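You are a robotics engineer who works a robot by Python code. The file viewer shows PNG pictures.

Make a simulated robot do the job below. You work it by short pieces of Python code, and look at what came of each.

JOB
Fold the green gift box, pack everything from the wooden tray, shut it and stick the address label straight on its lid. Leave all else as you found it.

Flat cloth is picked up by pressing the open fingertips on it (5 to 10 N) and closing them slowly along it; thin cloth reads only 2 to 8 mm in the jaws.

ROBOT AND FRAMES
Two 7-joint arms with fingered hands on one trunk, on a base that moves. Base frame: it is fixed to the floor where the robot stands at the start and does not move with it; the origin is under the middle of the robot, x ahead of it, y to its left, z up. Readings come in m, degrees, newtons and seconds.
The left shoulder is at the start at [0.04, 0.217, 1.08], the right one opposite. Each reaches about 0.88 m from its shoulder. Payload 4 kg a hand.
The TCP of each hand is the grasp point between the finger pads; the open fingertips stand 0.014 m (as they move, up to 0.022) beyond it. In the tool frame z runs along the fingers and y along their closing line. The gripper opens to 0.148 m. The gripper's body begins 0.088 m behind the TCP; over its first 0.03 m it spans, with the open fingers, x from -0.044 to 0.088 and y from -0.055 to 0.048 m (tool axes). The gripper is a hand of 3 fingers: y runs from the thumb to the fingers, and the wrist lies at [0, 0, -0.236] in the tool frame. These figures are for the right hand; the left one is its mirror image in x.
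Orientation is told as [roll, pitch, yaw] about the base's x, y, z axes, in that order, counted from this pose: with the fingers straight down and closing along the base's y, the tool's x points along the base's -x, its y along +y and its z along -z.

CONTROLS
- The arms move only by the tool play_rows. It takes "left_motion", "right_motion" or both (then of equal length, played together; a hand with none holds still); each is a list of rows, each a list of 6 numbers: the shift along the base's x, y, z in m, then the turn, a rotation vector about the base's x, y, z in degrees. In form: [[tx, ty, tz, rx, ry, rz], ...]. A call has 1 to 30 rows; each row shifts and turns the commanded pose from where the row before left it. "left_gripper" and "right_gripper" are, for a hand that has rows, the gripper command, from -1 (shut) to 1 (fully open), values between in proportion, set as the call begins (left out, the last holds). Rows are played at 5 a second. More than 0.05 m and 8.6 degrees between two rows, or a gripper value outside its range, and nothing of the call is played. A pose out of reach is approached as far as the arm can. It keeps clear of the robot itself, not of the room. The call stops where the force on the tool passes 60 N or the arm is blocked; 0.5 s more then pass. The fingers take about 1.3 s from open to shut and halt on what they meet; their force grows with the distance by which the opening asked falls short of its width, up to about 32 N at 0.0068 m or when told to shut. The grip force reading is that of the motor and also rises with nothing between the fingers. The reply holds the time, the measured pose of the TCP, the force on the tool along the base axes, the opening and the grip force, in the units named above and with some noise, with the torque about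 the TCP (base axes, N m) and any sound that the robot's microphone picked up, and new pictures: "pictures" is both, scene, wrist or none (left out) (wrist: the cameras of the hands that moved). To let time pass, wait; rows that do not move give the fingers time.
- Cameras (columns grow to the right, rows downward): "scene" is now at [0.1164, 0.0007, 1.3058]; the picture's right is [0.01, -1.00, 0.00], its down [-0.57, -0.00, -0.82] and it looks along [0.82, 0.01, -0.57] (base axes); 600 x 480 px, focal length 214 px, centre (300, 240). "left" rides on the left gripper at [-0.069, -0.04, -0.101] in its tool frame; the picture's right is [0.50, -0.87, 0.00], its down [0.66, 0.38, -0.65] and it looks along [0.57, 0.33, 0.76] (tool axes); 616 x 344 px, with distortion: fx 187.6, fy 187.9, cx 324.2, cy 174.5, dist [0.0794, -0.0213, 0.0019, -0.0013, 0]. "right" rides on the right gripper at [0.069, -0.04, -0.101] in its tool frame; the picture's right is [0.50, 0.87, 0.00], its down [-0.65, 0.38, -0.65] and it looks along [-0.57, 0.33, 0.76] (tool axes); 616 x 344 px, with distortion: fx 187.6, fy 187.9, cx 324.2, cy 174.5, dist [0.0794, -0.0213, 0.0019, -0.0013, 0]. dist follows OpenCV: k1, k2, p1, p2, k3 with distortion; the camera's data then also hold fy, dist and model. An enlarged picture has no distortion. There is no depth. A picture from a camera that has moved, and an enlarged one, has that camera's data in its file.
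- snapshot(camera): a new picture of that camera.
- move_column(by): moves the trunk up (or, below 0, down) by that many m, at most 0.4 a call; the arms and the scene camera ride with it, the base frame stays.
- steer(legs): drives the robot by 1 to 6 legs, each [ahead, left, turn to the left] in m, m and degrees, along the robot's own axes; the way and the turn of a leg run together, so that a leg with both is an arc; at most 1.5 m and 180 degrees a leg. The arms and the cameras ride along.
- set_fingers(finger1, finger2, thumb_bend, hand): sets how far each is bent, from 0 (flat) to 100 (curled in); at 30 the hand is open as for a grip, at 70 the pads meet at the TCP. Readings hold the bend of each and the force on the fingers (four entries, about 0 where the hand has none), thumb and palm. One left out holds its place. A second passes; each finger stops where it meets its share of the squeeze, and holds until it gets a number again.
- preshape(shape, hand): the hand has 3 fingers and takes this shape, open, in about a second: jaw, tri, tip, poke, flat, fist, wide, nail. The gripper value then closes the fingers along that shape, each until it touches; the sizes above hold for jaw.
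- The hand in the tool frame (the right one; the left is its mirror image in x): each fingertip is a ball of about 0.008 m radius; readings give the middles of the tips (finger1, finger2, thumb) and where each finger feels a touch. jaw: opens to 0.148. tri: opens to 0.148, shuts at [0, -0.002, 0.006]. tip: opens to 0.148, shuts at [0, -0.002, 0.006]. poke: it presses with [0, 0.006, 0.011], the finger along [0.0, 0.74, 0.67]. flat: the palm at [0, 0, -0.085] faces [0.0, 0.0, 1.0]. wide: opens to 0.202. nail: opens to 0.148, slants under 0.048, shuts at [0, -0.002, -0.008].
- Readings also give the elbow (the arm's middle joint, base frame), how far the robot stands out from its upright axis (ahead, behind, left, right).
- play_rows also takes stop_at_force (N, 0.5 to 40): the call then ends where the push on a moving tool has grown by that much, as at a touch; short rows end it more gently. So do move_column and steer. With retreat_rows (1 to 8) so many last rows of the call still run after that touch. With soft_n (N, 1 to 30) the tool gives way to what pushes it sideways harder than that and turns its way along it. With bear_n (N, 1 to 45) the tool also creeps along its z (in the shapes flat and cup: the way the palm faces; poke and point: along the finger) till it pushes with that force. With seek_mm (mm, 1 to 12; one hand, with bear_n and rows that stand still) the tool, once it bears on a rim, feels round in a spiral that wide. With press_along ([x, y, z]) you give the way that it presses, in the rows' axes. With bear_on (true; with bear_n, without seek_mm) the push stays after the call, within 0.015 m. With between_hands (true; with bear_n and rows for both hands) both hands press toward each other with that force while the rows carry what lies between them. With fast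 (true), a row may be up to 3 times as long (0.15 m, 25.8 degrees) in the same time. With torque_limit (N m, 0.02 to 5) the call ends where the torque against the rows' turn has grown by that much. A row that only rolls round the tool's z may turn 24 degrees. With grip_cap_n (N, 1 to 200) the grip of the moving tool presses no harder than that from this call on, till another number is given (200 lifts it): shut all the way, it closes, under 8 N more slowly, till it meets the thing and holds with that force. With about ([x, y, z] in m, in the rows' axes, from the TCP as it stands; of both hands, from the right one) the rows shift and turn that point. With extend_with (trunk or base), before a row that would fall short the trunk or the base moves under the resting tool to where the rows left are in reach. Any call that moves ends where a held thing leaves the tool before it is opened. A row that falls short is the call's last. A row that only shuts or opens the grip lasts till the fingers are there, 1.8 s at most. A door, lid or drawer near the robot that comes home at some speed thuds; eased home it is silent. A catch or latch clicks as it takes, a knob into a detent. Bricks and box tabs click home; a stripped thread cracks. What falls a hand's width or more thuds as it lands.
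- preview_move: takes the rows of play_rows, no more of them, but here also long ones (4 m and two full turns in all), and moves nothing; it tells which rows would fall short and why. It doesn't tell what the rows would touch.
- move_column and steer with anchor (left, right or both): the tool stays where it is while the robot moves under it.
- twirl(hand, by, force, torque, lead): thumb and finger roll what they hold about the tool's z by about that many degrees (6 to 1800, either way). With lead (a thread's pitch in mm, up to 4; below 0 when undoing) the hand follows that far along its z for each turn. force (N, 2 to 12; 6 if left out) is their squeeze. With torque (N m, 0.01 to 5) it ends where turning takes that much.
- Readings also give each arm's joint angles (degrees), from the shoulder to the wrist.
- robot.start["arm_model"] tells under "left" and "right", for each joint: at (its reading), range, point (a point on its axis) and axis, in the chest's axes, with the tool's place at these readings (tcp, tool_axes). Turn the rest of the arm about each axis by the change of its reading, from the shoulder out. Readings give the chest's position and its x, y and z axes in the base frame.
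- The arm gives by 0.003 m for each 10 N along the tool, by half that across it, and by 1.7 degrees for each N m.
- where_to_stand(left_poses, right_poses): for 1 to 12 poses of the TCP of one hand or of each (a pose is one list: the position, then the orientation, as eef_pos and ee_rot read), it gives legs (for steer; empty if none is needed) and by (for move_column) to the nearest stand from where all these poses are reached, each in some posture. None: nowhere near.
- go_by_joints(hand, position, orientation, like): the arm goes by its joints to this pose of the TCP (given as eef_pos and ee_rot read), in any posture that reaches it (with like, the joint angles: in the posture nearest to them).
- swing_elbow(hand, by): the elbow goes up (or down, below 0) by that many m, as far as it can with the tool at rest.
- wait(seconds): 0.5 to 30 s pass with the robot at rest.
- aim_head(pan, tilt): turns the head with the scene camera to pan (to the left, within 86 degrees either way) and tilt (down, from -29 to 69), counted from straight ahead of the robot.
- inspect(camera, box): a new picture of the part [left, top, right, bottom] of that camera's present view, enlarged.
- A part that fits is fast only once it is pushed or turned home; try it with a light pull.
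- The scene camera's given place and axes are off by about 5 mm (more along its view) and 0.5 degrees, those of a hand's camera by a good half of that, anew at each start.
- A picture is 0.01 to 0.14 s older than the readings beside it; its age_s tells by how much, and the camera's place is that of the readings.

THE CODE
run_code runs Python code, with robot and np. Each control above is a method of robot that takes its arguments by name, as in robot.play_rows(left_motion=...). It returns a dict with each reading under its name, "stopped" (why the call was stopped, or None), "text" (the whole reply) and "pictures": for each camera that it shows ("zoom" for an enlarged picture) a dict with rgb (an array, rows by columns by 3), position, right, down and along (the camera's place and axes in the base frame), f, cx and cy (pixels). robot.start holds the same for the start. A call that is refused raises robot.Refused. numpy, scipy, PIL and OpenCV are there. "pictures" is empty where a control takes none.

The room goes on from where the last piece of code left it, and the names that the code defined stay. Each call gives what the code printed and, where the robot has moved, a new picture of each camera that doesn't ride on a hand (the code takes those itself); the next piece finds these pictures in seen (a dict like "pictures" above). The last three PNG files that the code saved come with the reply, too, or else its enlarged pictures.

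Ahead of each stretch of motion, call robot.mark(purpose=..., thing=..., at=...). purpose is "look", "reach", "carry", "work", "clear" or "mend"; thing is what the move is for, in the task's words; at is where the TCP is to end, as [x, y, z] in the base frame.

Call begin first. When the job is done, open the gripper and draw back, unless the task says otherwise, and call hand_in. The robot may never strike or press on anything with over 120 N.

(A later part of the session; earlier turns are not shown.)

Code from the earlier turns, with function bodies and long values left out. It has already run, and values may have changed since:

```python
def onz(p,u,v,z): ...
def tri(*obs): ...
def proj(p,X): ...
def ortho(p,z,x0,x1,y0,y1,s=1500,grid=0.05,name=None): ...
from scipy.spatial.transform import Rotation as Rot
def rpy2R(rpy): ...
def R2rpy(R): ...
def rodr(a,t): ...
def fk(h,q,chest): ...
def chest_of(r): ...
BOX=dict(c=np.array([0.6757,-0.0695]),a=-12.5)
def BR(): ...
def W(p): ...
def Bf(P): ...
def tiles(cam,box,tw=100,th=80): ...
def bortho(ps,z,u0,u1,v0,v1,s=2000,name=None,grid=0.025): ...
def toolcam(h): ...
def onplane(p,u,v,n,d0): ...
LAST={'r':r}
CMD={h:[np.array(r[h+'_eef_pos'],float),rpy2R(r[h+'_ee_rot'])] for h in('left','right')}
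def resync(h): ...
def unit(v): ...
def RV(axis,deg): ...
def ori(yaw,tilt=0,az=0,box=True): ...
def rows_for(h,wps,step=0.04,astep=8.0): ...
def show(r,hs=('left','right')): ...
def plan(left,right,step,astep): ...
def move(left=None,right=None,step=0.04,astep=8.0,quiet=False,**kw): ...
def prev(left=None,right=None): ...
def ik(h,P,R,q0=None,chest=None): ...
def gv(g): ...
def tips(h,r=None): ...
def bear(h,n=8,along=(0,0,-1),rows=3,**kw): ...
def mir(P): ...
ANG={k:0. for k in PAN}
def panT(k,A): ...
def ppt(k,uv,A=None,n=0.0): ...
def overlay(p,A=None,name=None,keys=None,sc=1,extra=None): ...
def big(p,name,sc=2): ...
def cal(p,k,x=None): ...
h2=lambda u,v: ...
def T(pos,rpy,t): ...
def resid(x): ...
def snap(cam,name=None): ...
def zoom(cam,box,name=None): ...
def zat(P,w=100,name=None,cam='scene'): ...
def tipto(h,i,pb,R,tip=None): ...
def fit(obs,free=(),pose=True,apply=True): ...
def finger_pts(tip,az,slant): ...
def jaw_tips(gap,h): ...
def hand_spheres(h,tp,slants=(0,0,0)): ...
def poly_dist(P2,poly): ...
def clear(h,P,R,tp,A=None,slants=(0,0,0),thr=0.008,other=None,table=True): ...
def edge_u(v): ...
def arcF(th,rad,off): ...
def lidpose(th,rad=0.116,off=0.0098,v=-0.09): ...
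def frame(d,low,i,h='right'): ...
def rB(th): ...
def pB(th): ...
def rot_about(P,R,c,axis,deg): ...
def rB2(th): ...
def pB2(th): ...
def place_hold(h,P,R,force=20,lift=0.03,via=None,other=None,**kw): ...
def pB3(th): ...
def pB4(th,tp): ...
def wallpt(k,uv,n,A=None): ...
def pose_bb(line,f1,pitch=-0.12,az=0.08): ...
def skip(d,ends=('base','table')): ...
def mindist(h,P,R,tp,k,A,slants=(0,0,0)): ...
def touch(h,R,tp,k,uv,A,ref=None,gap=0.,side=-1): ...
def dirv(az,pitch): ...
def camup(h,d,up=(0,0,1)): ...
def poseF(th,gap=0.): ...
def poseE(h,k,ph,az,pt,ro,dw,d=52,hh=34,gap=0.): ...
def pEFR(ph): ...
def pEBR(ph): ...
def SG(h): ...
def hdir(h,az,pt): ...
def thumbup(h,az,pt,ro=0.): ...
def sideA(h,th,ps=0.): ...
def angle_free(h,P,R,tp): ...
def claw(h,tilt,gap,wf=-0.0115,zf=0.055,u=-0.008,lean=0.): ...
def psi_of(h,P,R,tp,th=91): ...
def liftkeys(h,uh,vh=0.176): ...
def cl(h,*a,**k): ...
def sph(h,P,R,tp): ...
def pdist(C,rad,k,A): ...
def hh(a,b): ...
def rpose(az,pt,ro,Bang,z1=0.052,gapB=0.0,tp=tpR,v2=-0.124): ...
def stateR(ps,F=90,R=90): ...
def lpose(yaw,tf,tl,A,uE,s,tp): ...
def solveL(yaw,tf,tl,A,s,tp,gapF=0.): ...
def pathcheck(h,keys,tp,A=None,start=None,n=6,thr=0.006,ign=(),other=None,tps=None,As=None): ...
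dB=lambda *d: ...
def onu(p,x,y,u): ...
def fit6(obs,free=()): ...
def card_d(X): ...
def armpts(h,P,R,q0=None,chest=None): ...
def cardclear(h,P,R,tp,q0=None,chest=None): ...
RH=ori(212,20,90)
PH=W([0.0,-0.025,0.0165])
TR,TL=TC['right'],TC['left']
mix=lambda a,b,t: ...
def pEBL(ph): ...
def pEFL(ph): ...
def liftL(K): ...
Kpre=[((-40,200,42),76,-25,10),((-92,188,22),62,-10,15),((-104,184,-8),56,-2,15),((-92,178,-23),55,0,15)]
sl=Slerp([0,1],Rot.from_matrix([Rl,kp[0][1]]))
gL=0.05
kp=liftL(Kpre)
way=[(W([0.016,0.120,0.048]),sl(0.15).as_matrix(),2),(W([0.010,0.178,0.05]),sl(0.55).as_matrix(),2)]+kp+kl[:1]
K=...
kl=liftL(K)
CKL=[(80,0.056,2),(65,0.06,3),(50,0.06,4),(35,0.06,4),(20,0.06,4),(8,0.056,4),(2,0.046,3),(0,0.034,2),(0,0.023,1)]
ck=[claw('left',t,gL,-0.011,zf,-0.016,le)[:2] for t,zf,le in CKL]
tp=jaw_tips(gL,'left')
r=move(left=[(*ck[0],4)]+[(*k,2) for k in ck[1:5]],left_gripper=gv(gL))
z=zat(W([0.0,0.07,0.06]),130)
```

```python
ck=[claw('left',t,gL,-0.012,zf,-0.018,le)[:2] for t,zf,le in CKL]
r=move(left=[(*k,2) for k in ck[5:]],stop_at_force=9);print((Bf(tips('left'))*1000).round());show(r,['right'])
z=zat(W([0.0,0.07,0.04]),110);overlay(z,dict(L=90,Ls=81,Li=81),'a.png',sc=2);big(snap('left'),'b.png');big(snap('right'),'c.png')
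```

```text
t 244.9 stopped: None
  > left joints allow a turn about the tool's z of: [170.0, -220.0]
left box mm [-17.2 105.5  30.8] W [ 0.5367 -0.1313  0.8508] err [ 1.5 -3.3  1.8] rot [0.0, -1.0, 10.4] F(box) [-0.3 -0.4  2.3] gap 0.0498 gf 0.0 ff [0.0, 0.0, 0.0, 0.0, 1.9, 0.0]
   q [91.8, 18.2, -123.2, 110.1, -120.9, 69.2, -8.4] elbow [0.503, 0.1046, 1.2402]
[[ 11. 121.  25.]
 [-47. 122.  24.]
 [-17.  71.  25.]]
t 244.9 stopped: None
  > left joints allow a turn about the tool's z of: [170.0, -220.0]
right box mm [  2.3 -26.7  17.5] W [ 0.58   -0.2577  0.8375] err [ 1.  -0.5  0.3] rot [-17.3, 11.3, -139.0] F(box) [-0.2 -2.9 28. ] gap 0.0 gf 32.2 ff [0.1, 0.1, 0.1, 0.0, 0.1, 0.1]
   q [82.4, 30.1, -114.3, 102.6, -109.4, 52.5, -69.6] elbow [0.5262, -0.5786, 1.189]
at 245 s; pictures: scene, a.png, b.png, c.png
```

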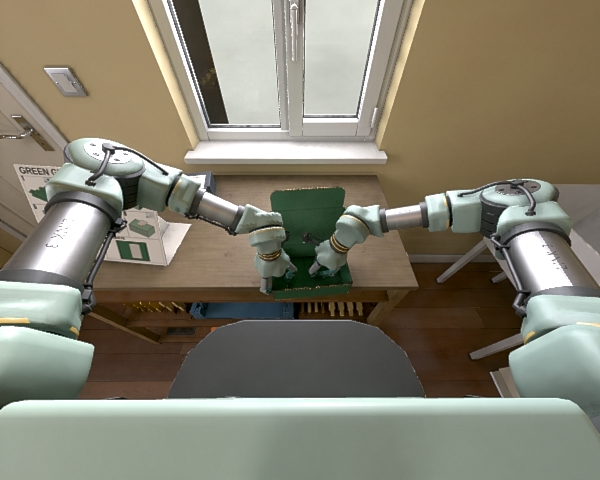

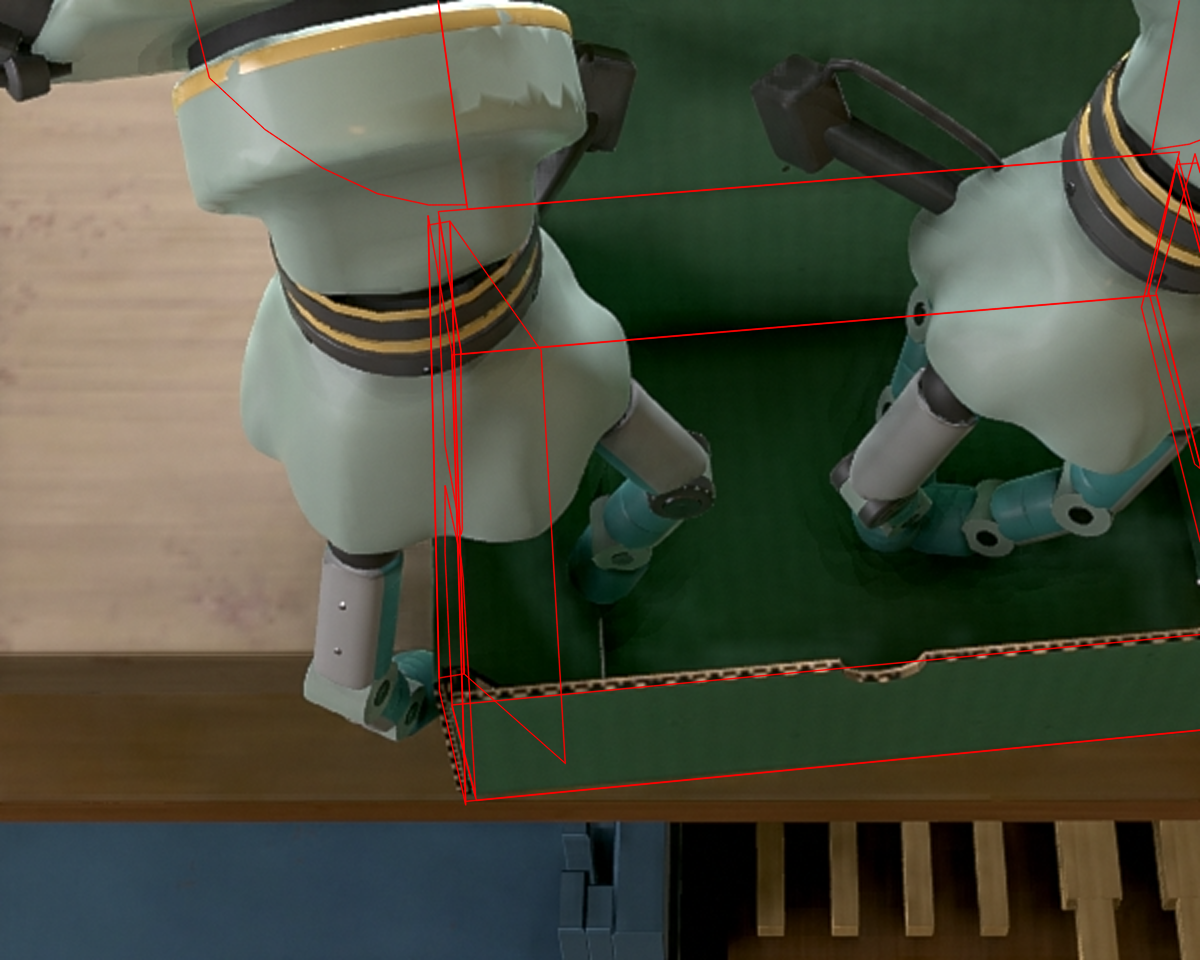

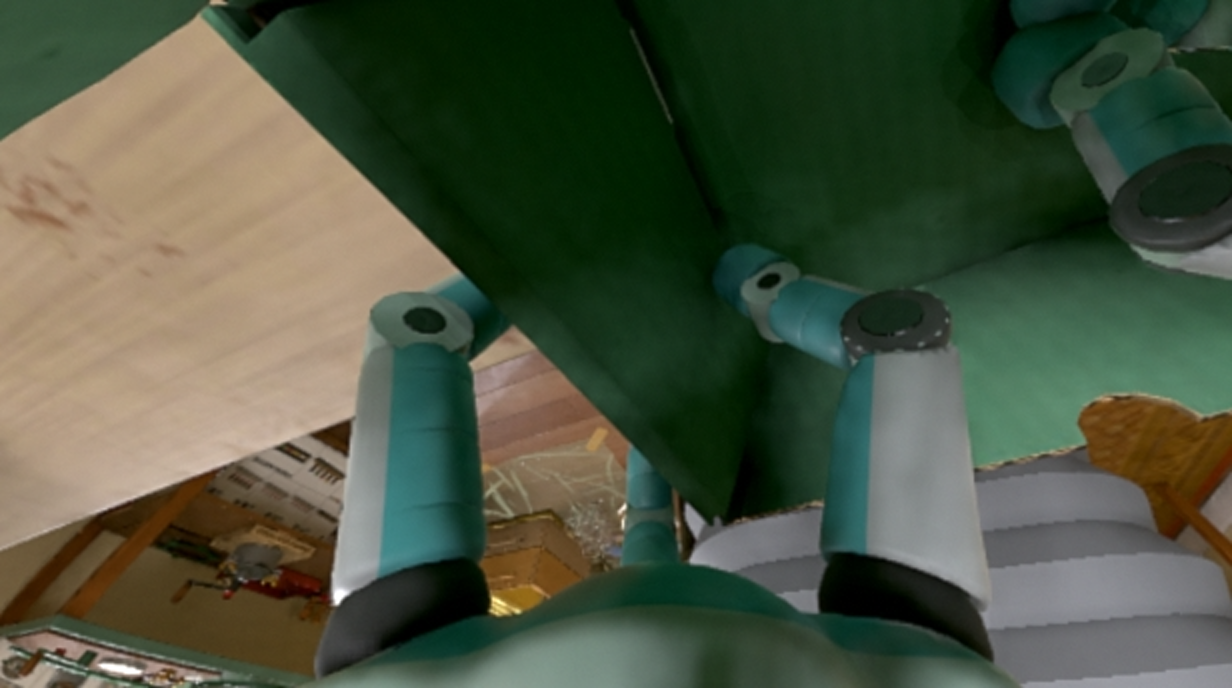

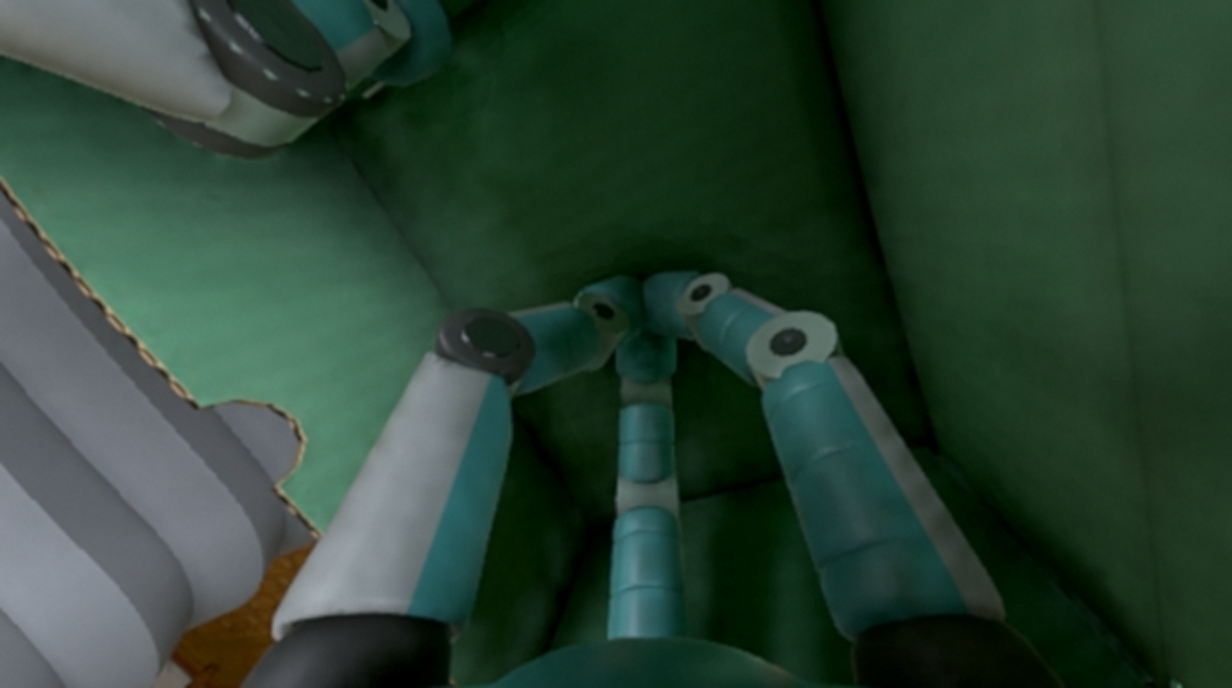

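```python
Pl,Rl=CMD['left']
robot.mark(purpose='work',thing='left inner wall (press out against the ears)',at=[float(x) for x in Pl+dB(0,7,4)])
r=move(left=[(Pl+dB(0,5,0),Rl,2),(Pl+dB(0,7,5),Rl,5),(Pl+dB(0,7,5),Rl,2)],left_gripper=-1);print((Bf(tips('left'))*1000).round(),r['left_bend']);show(r,['right'])
z=zat(W([0.0,0.07,0.04]),110);overlay(z,dict(L=90,Ls=90,Li=90),'a.png',sc=2);big(snap('left'),'b.png')
```

```text
t 247.3 stopped: None
  > left joints allow a turn about the tool's z of: [170.0, -220.0]
left box mm [-17.3 116.1  32.9] W [ 0.5347 -0.1208  0.8529] err [ 0.8  0.3 -1.1] rot [0.2, -0.8, 10.6] F(box) [ 0.1  7.6 -7.4] gap 0.0248 gf 31.9 ff [0.1, 0.1, 0.0, 0.1, 12.1, 0.1]
   q [92.3, 19.4, -123.6, 111.1, -121.0, 69.4, -8.6] elbow [0.4966, 0.113, 1.2361]
[[-10. 119.  32.]
 [-20. 120.  29.]
 [-17.  93.  30.]] [71.0, 72.0, 59.0]
t 247.3 stopped: None
  > left joints allow a turn about the tool's z of: [170.0, -220.0]
right box mm [  2.4 -26.7  17.5] W [ 0.5801 -0.2577  0.8375] err [ 1.1 -0.5  0.3] rot [-17.3, 11.1, -139.0] F(box) [-0.5 -4.8 28.9] gap 0.0 gf 31.9 ff [0.0, 0.0, 0.0, 0.0, 0.1, 0.0]
   q [82.4, 30.2, -114.3, 102.7, -109.4, 52.6, -69.6] elbow [0.5262, -0.5786, 1.189]
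at 247 s; pictures: scene, a.png, b.png
```

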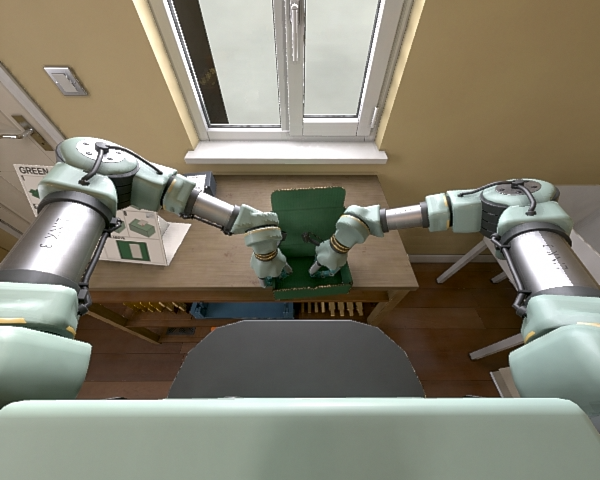

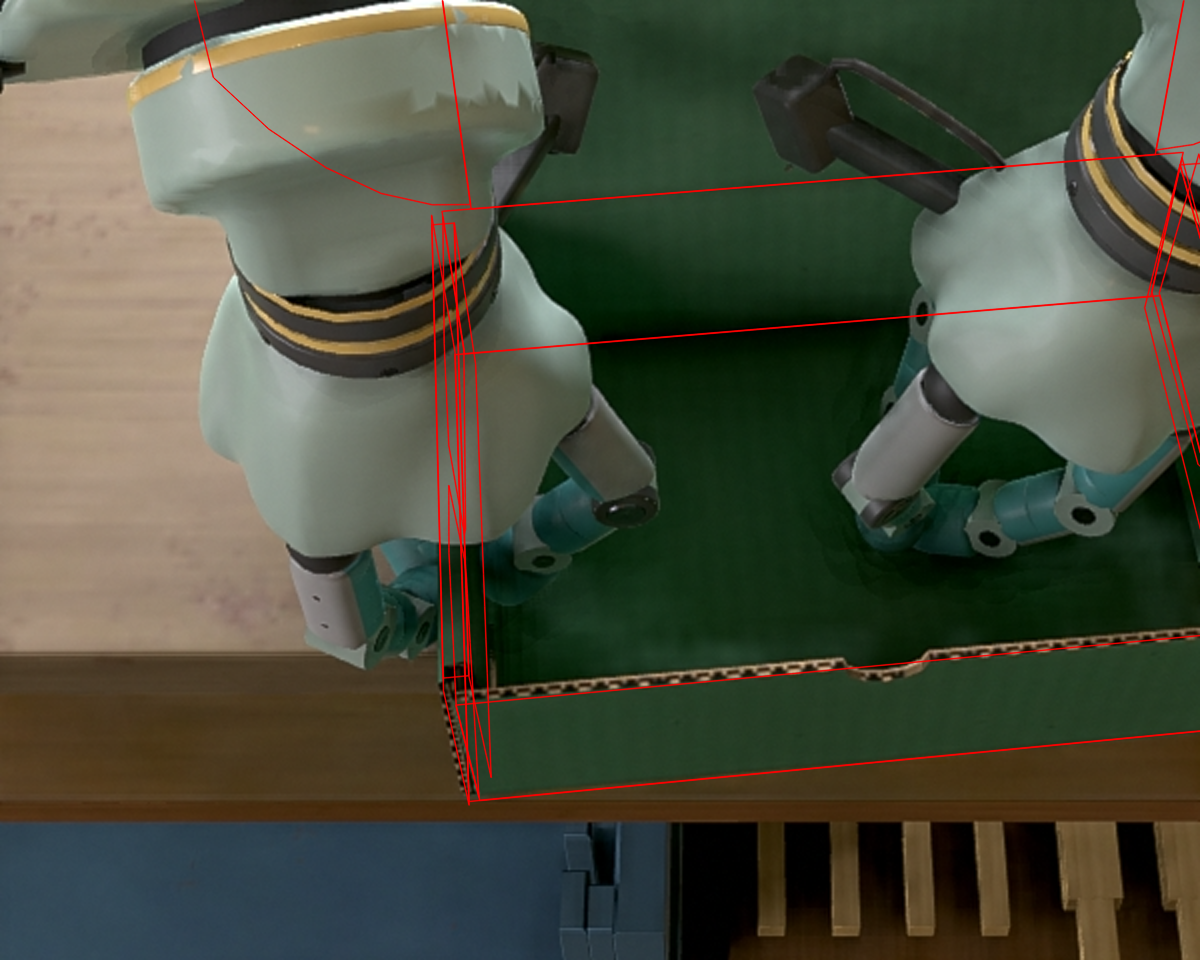

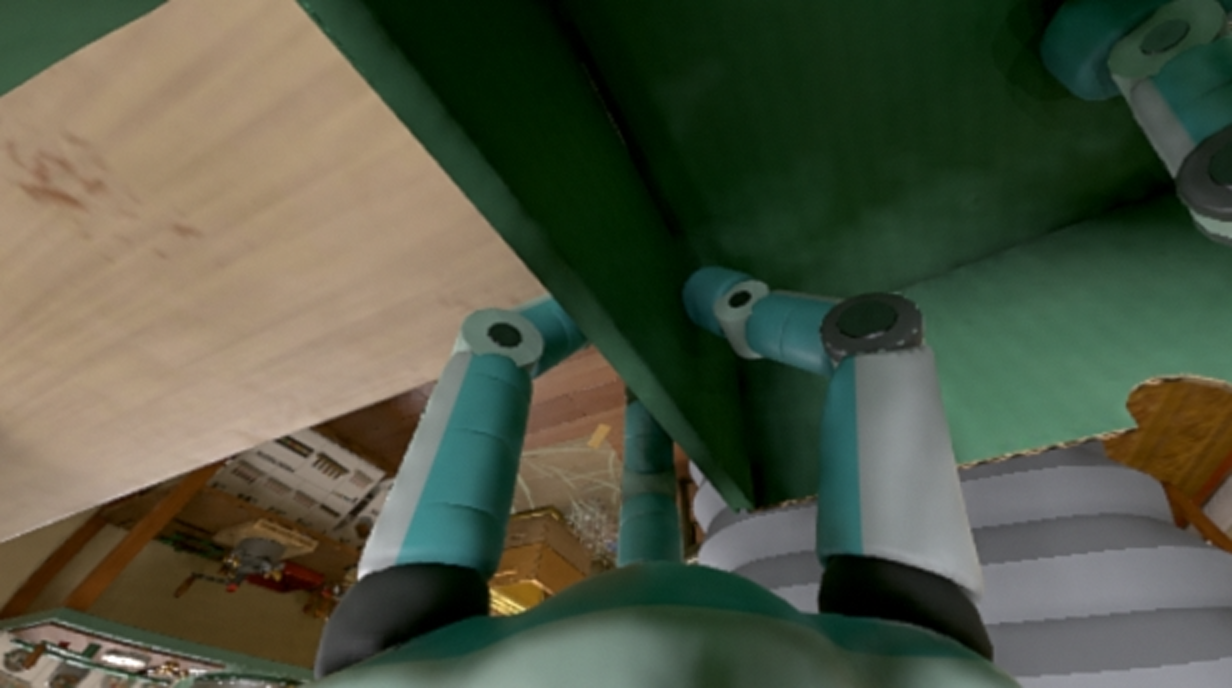

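```python
Pl,Rl=CMD['left']
robot.mark(purpose='work',thing='left side wall (press the tabs home)',at=[float(x) for x in Pl+dB(0,-4,-14)])
r=move(left=[(Pl+dB(0,-4,-4),Rl,2),(Pl+dB(0,-4,-15),Rl,4)],stop_at_force=32);print((Bf(tips('left'))*1000).round(),r['left_bend']);show(r,['right'])
z=zat(W([0.0,0.07,0.04]),110);overlay(z,dict(L=90,Ls=90,Li=90),'a.png',sc=2);zoom('left',[240,0,380,130],'b.png')
```

```text
t 249.0 stopped: None
  > left joints allow a turn about the tool's z of: [170.0, -220.0]
left box mm [-18.2 113.7  31.2] W [ 0.5343 -0.1234  0.8512] err [-0.3  1.6 12.2] rot [0.3, -1.2, 10.8] F(box) [-3.7 15.4 27.1] gap 0.0195 gf 32.0 ff [0.0, 0.0, 0.0, 0.0, 22.6, 0.1]
   q [91.8, 18.8, -123.6, 110.1, -121.2, 69.5, -8.7] elbow [0.4952, 0.1077, 1.237]
[[-12. 118.  29.]
 [-21. 117.  26.]
 [-18.  98.  31.]] [72.0, 72.0, 62.0]
t 249.0 stopped: None
  > left joints allow a turn about the tool's z of: [170.0, -220.0]
right box mm [  2.1 -26.6  17.7] W [ 0.5798 -0.2576  0.8377] err [ 0.8 -0.4  0.5] rot [-16.9, 11.3, -139.1] F(box) [ 1.2 -6.3 26.3] gap 0.0 gf 31.9 ff [0.0, 0.0, 0.0, 0.0, 0.1, 0.0]
   q [82.3, 30.1, -114.3, 102.2, -109.2, 52.5, -69.9] elbow [0.5256, -0.5769, 1.1864]
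at 249 s; pictures: scene, a.png, b.png
```

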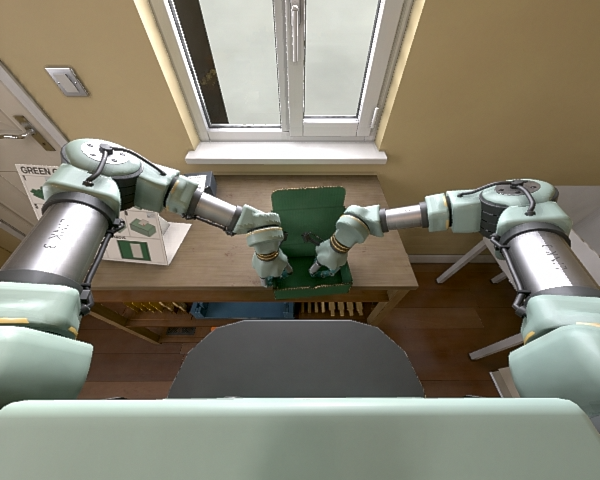

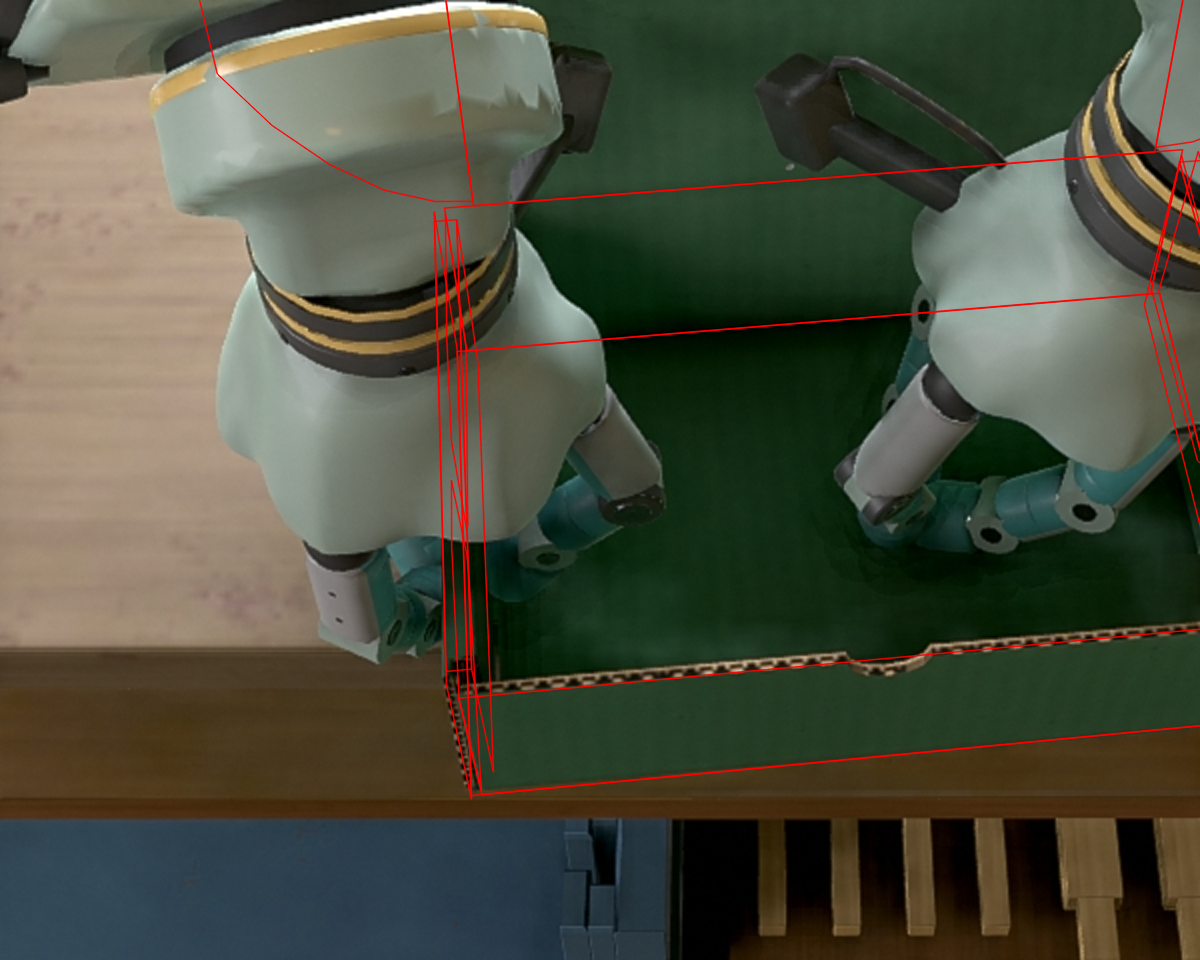

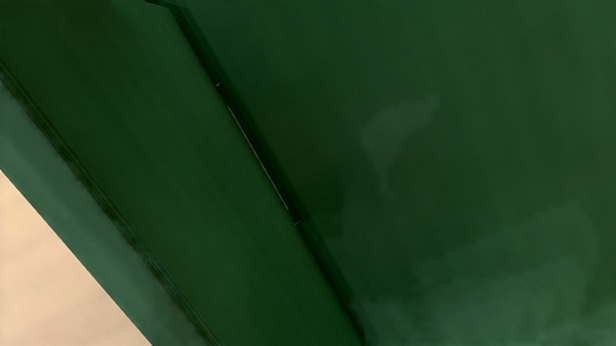

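```python
Pl,Rl=CMD['left']
r=move(left=[(Pl+dB(0,-1,5),Rl,2),(Pl+dB(0,-1,8),Rl,2)],left_gripper=gv(0.036));print((Bf(tips('left'))*1000).round(),r['left_bend']);show(r,['right'])
z=zat(W([0.0,0.07,0.04]),110);overlay(z,dict(L=90,Ls=90,Li=90),'a.png',sc=2);zoom('left',[240,0,380,130],'b.png')
```

```text
t 250.9 stopped: None
  > left joints allow a turn about the tool's z of: [170.0, -220.0]
  > heard: click, click
left box mm [-16.2 108.9  28.6] W [ 0.5371 -0.1277  0.8486] err [ 2.3 -1.7  1.6] rot [-0.1, -1.0, 10.4] F(box) [-0.5 -0.   0.2] gap 0.0366 gf 0.0 ff [0.0, 0.2, 0.0, 0.0, 0.1, 0.0]
   q [91.4, 18.4, -123.4, 109.9, -121.3, 69.1, -8.6] elbow [0.4973, 0.1052, 1.2353]
[[  7. 121.  22.]
 [-39. 122.  22.]
 [-17.  84.  23.]] [60.0, 60.0, 60.0]
t 250.9 stopped: None
  > left joints allow a turn about the tool's z of: [170.0, -220.0]
  > heard: click, click
right box mm [  2.4 -26.7  17.5] W [ 0.5801 -0.2577  0.8375] err [ 1.1 -0.5  0.3] rot [-17.2, 11.3, -139.0] F(box) [-0.8 -3.6 28.6] gap 0.0 gf 31.8 ff [0.0, 0.1, 0.0, 0.1, 0.0, 0.0]
   q [82.4, 30.1, -114.3, 102.6, -109.4, 52.5, -69.7] elbow [0.5225, -0.5777, 1.1857]
at 251 s; pictures: scene, a.png, b.png
```

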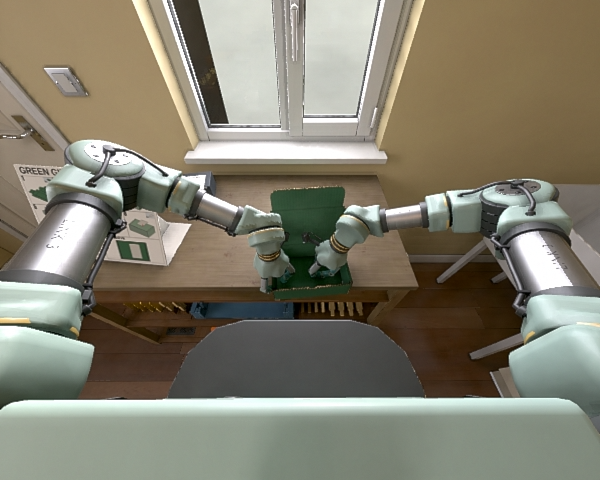

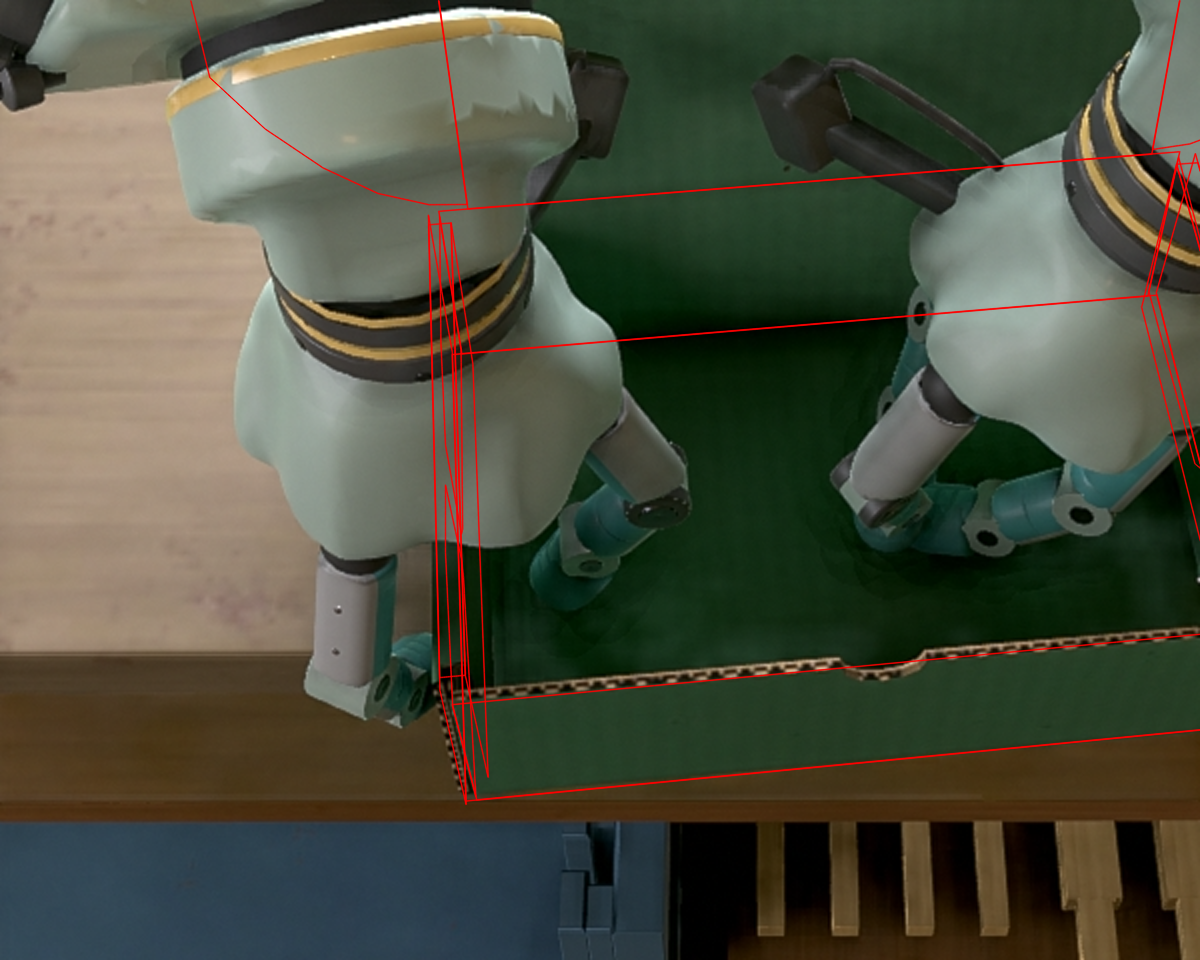

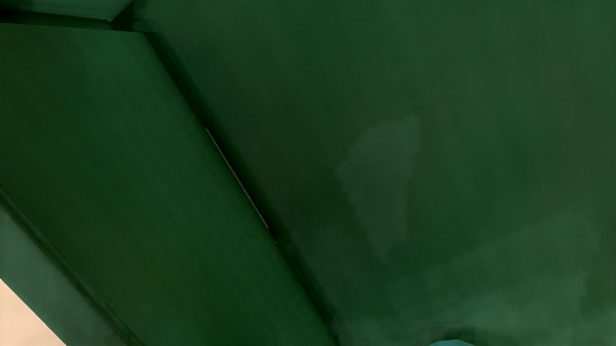

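```python
ANG.update(L=90,Ls=90,Li=90,eFL=90,eBL=90)
print(chest_of(LAST['r']))
ch=chest_of(LAST['r']);print('shoulder',[p.round(3) for p in fk('left',LAST['r']['left_joint angles'],ch)[2]])
def chest_at(x,y,hd,z=1.33): return (np.array([x,y,z]),RV([0,0,1],hd))
def best(h,P,R,ch,seeds=([60,40,-90,80,-100,70,-60],[70,50,-100,60,-100,70,0],[40,60,-80,60,-100,70,-120],[80,20,-110,80,-100,70,80])):
    o=[]
    for s in seeds:
        q,e,pts=ik(h,P,R,s,ch);p,Rq,_=fk(h,q,ch);er=np.degrees(np.linalg.norm(Rot.from_matrix(Rq@R.T).as_rotvec()));o.append((round(e*1000+er*2,0),q,pts))
    return min(o,key=lambda x:x[0])
G={'Forest':(0.872,0.42,0.86),'Acacia':(1.002,0.429,0.86),'Linden':(0.99,0.62,0.86),'bar':(0.965,0.52,0.845),'tin':(0.85,0.51,0.845)}
for st in[(0.19,0.2,-50),(0.185,0.27,-60),(0.185,0.30,-70),(0.19,0.25,-40)]:
    ch=chest_at(*st);sh=fk('left',[0]*7,ch)[2][1];print(st,'sh',sh.round(3))
    for tl in(0,20):
        print('  tilt',tl,end=' ')
        for k,p in list(G.items())+[('boxR',(0.66,-0.14,0.86)),('boxL',(0.6,-0.02,0.86))]:
            d=np.array(p)[:2]-sh[:2];az=np.degrees(np.arctan2(d[1],d[0]));R=ori(az-30,tl,az,box=False);wr=np.array(p)-R[:,2]*0.236
            print(k,round(np.linalg.norm(wr-sh),3),end=' ')
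        print()
```

```text
(array([ 0.1331, -0.2347,  1.2407]), array([[ 0.9965, -0.0837,  0.0023],
       [ 0.0837,  0.9965, -0.0004],
       [-0.0022,  0.0005,  1.    ]]))
shoulder [array([ 0.156, -0.086,  1.242]), array([ 0.15 , -0.016,  1.242]), array([0.251, 0.027, 1.244]), array([0.496, 0.105, 1.235]), array([0.527, 0.032, 1.184]), array([ 0.528, -0.129,  1.085]), array([ 0.53 , -0.129,  1.03 ])]
(0.19, 0.2, -50) sh [0.379 0.312 1.331]
  tilt 0 Forest 0.557 Acacia 0.676 Linden 0.724 bar 0.67 tin 0.569 boxR 0.582 boxL 0.463 
  tilt 20 Forest 0.492 Acacia 0.607 Linden 0.653 bar 0.602 tin 0.505 boxR 0.516 boxL 0.404 
(0.185, 0.27, -60) sh [0.39  0.348 1.331]
  tilt 0 Forest 0.541 Acacia 0.66 Linden 0.699 bar 0.65 tin 0.548 boxR 0.605 boxL 0.484 
  tilt 20 Forest 0.477 Acacia 0.592 Linden 0.629 bar 0.583 tin 0.485 boxR 0.538 boxL 0.424 
(0.185, 0.3, -70) sh [0.401 0.341 1.331]
  tilt 0 Forest 0.533 Acacia 0.652 Linden 0.693 bar 0.643 tin 0.541 boxR 0.595 boxL 0.474 
  tilt 20 Forest 0.469 Acacia 0.583 Linden 0.624 bar 0.576 tin 0.479 boxR 0.528 boxL 0.415 
(0.19, 0.25, -40) sh [0.356 0.393 1.331]
  tilt 0 Forest 0.567 Acacia 0.688 Linden 0.713 bar 0.67 tin 0.566 boxR 0.657 boxL 0.534 
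  tilt 20 Forest 0.502 Acacia 0.618 Linden 0.643 bar 0.602 tin 0.502 boxR 0.588 boxL 0.47
at 251 s; pictures: none, as the robot has not moved
```

```python
resync('left');resync('right')
Pl,Rl=CMD['left'];Pr,Rr=CMD['right']
Ppark=np.array([0.52,-0.47,1.0])
wayR=[(Pr+dB(-3,0,30),Rr,1),(Pr+dB(-12,-8,75),Rr,1),(Pr+dB(-25,-35,125),Rr,2),(Ppark,Rr,5)]
pathcheck('right',wayR,TR,thr=0.01)
cT=np.array([0.625,-0.05]);aT=4.8
Pg=Pl+dB(0,3,4);Rz=RV([0,0,1],aT-BOX['a']);c0=np.array([*BOX['c'],0]);Pe=np.array([*cT,0])+Rz@(Pg-c0);Re=Rz@Rl
print(Pe,cardclear('left',Pe,Re,TL));prev(left=[(Pg,Rl),(Pe,Re)],right=wayR)
robot.mark(purpose='reach',thing='left wall of the box',at=[float(x) for x in Pg])
r=move(left=[(Pg,Rl,3)],right=wayR,left_gripper=-1,grip_cap_n=14)
print((Bf(tips('left'))*1000).round())
```

```text
0 tips [[5, -24, 42], [-3, -29, 40], [-4, -20, 44]] {'f1tip-base': 6, 'f2tip-base': 4, 'thtip-base': 9, 'f1tip-table': 8, 'f2tip-table': 6}  q [86, 31, -113, 105, -108, 55, -70] e 0.0
1 tips [[-4, -32, 87], [-12, -37, 85], [-13, -28, 89]] {}  q [91, 34, -112, 111, -106, 58, -70] e 0.0
2 tips [[-17, -59, 137], [-25, -64, 135], [-26, -55, 139]] {}  q [97, 40, -111, 116, -101, 62, -73] e 0.0
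3 tips [[-90, -222, 174], [-98, -227, 172], [-98, -218, 177]] {}  q [108, 70, -116, 124, -97, 75, -100] e 0.0
[0.5995 0.0602 0.8526] (149, array([  94.315 ,   39.1776, -127.3612,   96.6787, -108.743 ,   64.007 ,
        -50.4407]), np.float64(6.021366984612298e-06))
every row is in reach
left fingertips at the last pose, as now bent (base frame): [[0.621, 0.075, 0.846], [0.575, 0.071, 0.846], [0.601, 0.034, 0.846]]
right fingertips at the last pose, as now bent (base frame): [[0.52, -0.463, 0.983], [0.514, -0.47, 0.981], [0.511, -0.462, 0.984]]
t 254.2 stopped: None
  > left joints allow a turn about the tool's z of: [170.0, -220.0]
  > right joints allow a turn about the tool's z of: [270.0, -70.0]
left box mm [-18.4 111.5  31.6] W [ 0.5345 -0.1256  0.8516] err [-2.1 -0.8 -1. ] rot [-0.2, -0.9, 10.4] F(box) [ 0.7 -0.2  0.5] gap 0.0104 gf 13.8 ff [10.7, 9.8, 0.0, 0.0, 16.0, 0.1]
   q [92.1, 19.2, -123.3, 111.2, -121.4, 69.4, -8.3] elbow [0.4951, 0.1109, 1.2373]
right box mm [ -97.  -220.8  170. ] W [ 0.5178 -0.4666  0.99  ] err [ -2.2   3.4 -10. ] rot [-17.4, 10.4, -138.9] F(box) [ 0.6 -0.3  0.5] gap 0.0 gf 14.1 ff [0.0, 0.0, 0.1, 0.0, 0.0, 0.1]
   q [107.2, 69.5, -117.2, 126.0, -97.8, 74.0, -98.3] elbow [0.3652, -0.764, 1.2735]
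[[-12. 118.  28.]
 [-25. 118.  27.]
 [-18.  97.  25.]]
at 254 s; pictures: scene
```

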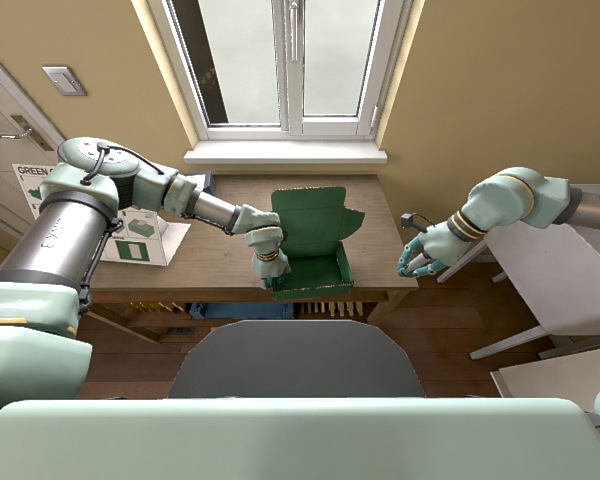

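```python
resync('right');Pg,Rl=CMD['left']
robot.mark(purpose='carry',thing='green gift box (fully onto the bench)',at=[float(x) for x in Pe])
mid=lambda t:(Pg+(Pe-Pg)*t)
up=np.array([0,0,0.002])
r=move(left=[(mid(0.06)+up,RV([0,0,1],-0.4)@Rl,1),(mid(0.94)+up,RV([0,0,1],-5.3)@Rl,6),(Pe,Re,2)])
BOX.update(c=cT.copy(),a=aT)
z=zat(W([0.02,0.0,0.08]),170);overlay(z,ANG,'a.png',sc=2)
```

```text
t 256.8 stopped: None
  > left joints allow a turn about the tool's z of: [120.0, -260.0]
left box mm [ 77.1 282.7  33.1] W [0.5971 0.0602 0.8531] err [-2.4  0.   0.5] rot [0.1, -0.7, 4.6] F(box) [0.  0.6 0.3] gap 0.0113 gf 13.6 ff [11.2, 10.4, 0.0, 0.1, 18.6, 0.0]
   q [94.7, 40.0, -127.0, 98.5, -110.2, 64.9, -49.4] elbow [0.429, 0.2233, 1.2472]
at 257 s; pictures: scene, a.png
```

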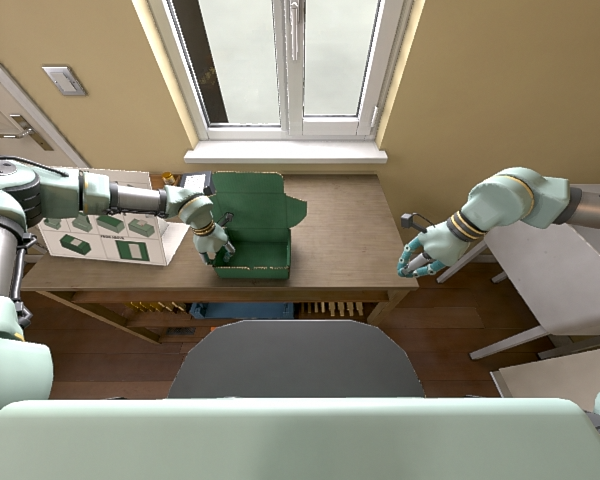

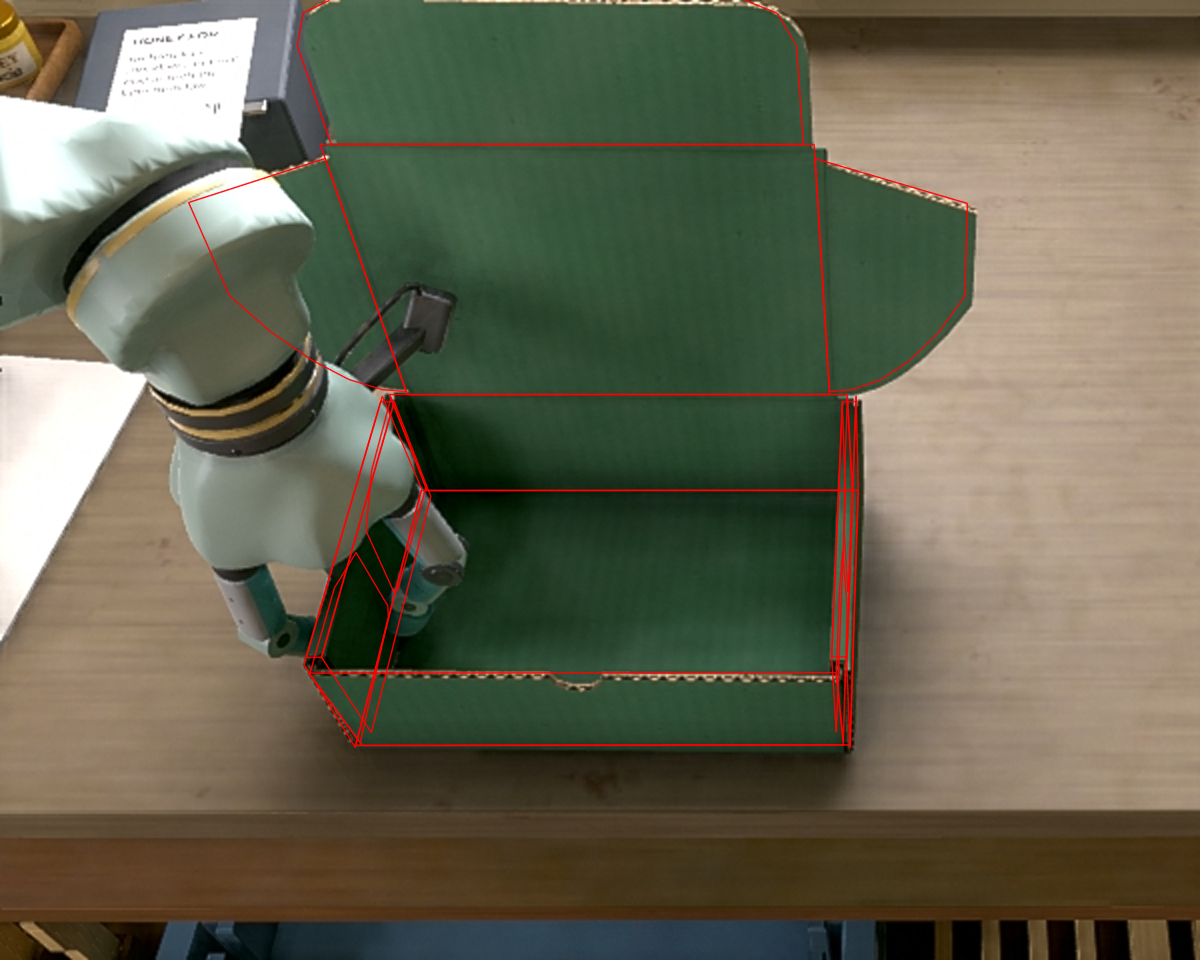

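```python
Pl,Rl=CMD['left'];tp=jaw_tips(0.075,'left')
Rt=ori(-35,0,0,box=False)
way=[(Pl+dB(-3,0,8),Rl,1),(Pl+dB(-8,2,55),RV([0,0,1],-4)@Rl,2),(Pl+dB(-12,10,100),RV([0,0,1],-14)@Rl,2),(np.array([0.585,0.10,1.07]),Rt,4)]
pathcheck('left',way,tp,thr=0.008);prev(left=way)
robot.mark(purpose='clear',thing='left wall of the box',at=[float(x) for x in way[-1][0]])
r=move(left=way,left_gripper=gv(0.075))
big(snap('left'),'a.png');zt=zat([0.92,0.45,0.85],70,'b.png');zd=zat([0.9,0.25,0.89],60,'c.png')
```

```text
0 tips [[20, 135, 35], [-58, 135, 34], [-19, 66, 35]] {'cam-lid': 7}  q [95, 40, -127, 99, -110, 65, -50] e 0.0
1 tips [[17, 134, 82], [-62, 139, 81], [-27, 69, 82]] {}  q [102, 42, -127, 103, -108, 69, -55] e 0.0
2 tips [[16, 134, 127], [-61, 154, 126], [-39, 78, 127]] {}  q [108, 44, -128, 106, -104, 73, -69] e 0.0
3 tips [[18, 145, 244], [-43, 196, 244], [-56, 118, 244]] {}  q [124, 47, -129, 103, -95, 87, -110] e 0.0
every row is in reach
left fingertips at the last pose, as now bent (base frame): [[0.592, 0.101, 1.065], [0.582, 0.108, 1.065], [0.576, 0.088, 1.063]]
t 259.4 stopped: None
  > left joints allow a turn about the tool's z of: [60.0, -320.0]
left box mm [-26.5 153.3 248.9] W [0.5858 0.1005 1.0689] err [ 0.8  0.5 -1.1] rot [-0.1, 0.1, -35.0] F(box) [-0.8  0.2  0.4] gap 0.0752 gf 0.1 ff [0.0, 0.0, 0.0, 0.0, 0.0, 0.0]
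   q [122.7, 48.3, -126.3, 103.9, -98.0, 89.5, -109.9] elbow [0.3567, 0.2567, 1.371]
at 259 s; pictures: scene, a.png, b.png, c.png
```

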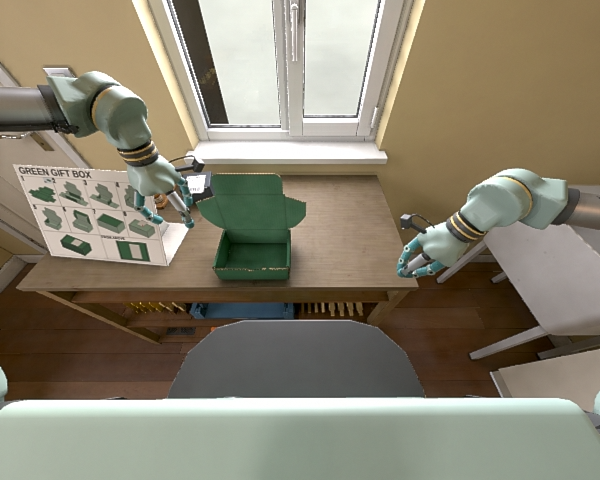

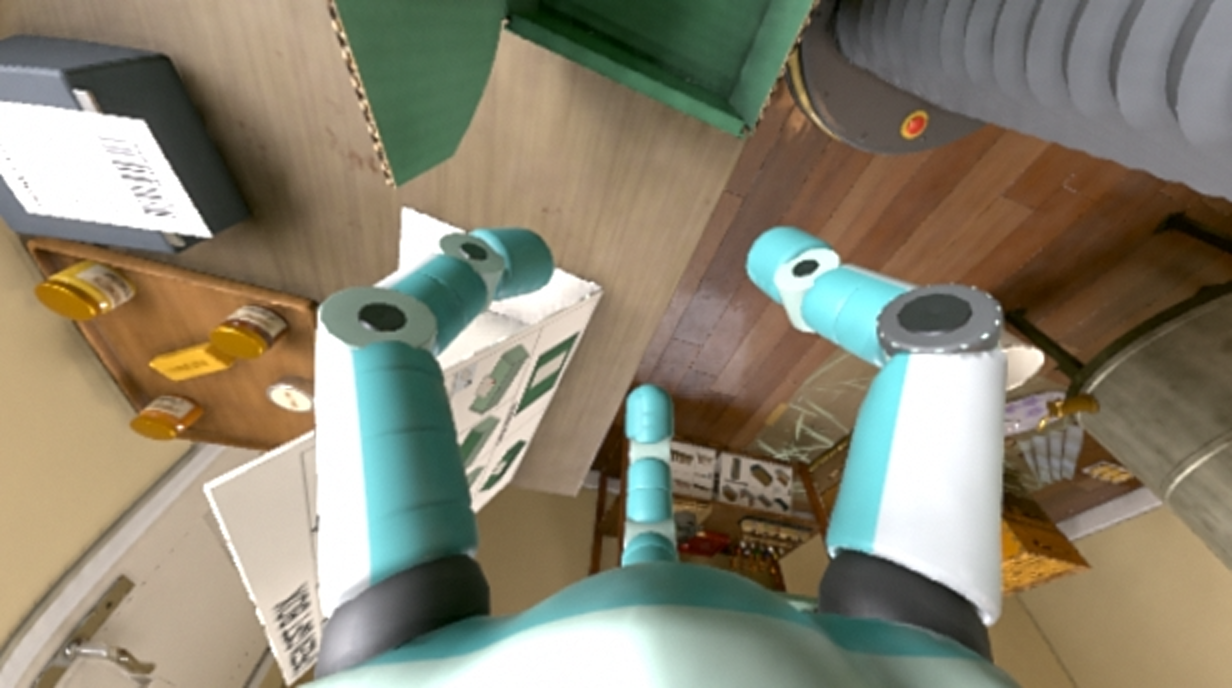

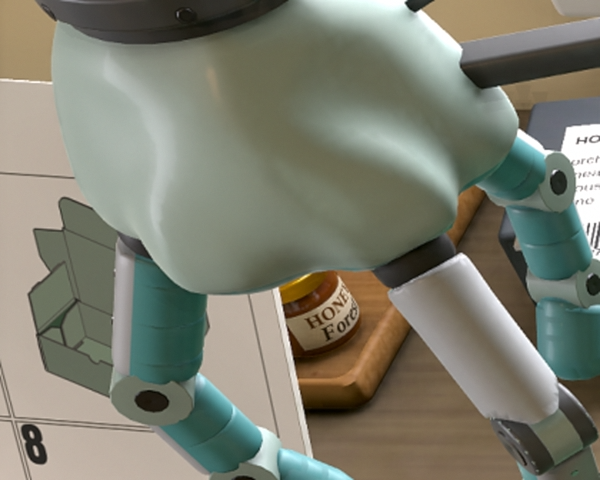

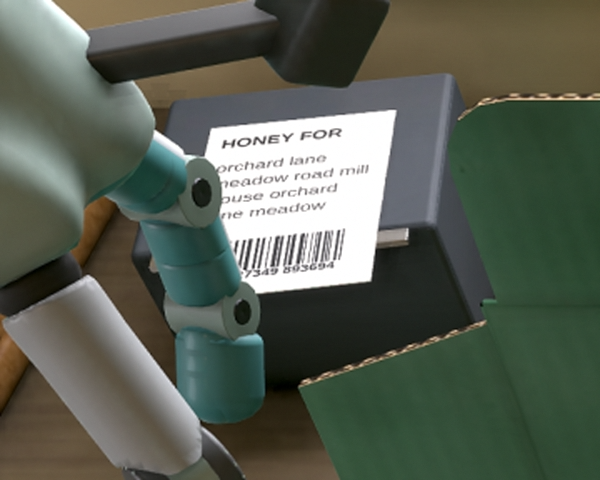

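```python
pL1=snap('left');gA=zoom('left',[0,110,170,235],'a.png');dA=zoom('left',[0,10,150,135],'b.png')
def arcleg(x0,y0,h0,x1,y1,h1):
    th=np.radians(h1-h0);D=RV([0,0,1],-h0)[:2,:2]@np.array([x1-x0,y1-y0])
    M=np.array([[np.sin(th),-(1-np.cos(th))],[1-np.cos(th),np.sin(th)]])/th if abs(th)>1e-6 else np.eye(2)
    d=np.linalg.solve(M,D);return [float(d[0]),float(d[1]),float(h1-h0)]
def arcpose(x0,y0,h0,leg,t):
    th=np.radians(leg[2])*t
    M=np.array([[np.sin(th),-(1-np.cos(th))],[1-np.cos(th),np.sin(th)]])/th if abs(th)>1e-6 else np.eye(2)
    p=np.array([x0,y0])+RV([0,0,1],h0)[:2,:2]@M@(np.array(leg[:2])*t);return p[0],p[1],h0+leg[2]*t
S0=LAST['r']['robot x, y, heading'];leg=arcleg(*S0,0.18,0.33,-60);print(S0,leg)
pts=[]
for t in(0.25,0.5,0.75,1):
    x,y,h=arcpose(*S0,leg,t);print(round(x,3),round(y,3),round(h))
    pts+=[[x+0.29*np.cos(a),y+0.29*np.sin(a),0] for a in np.linspace(0,6.28,40)]
overlay(pL1,ANG,'c.png',keys=['base'],sc=2,extra=np.array(pts))
```

```text
[0.1302, -0.2325, 4.9] [-0.2280114405498729, 0.5507237162306752, -64.9]
0.081 -0.092 -11
0.073 0.056 -28
0.107 0.201 -44
0.18 0.33 -60
at 259 s; pictures: a.png, b.png, c.png
```

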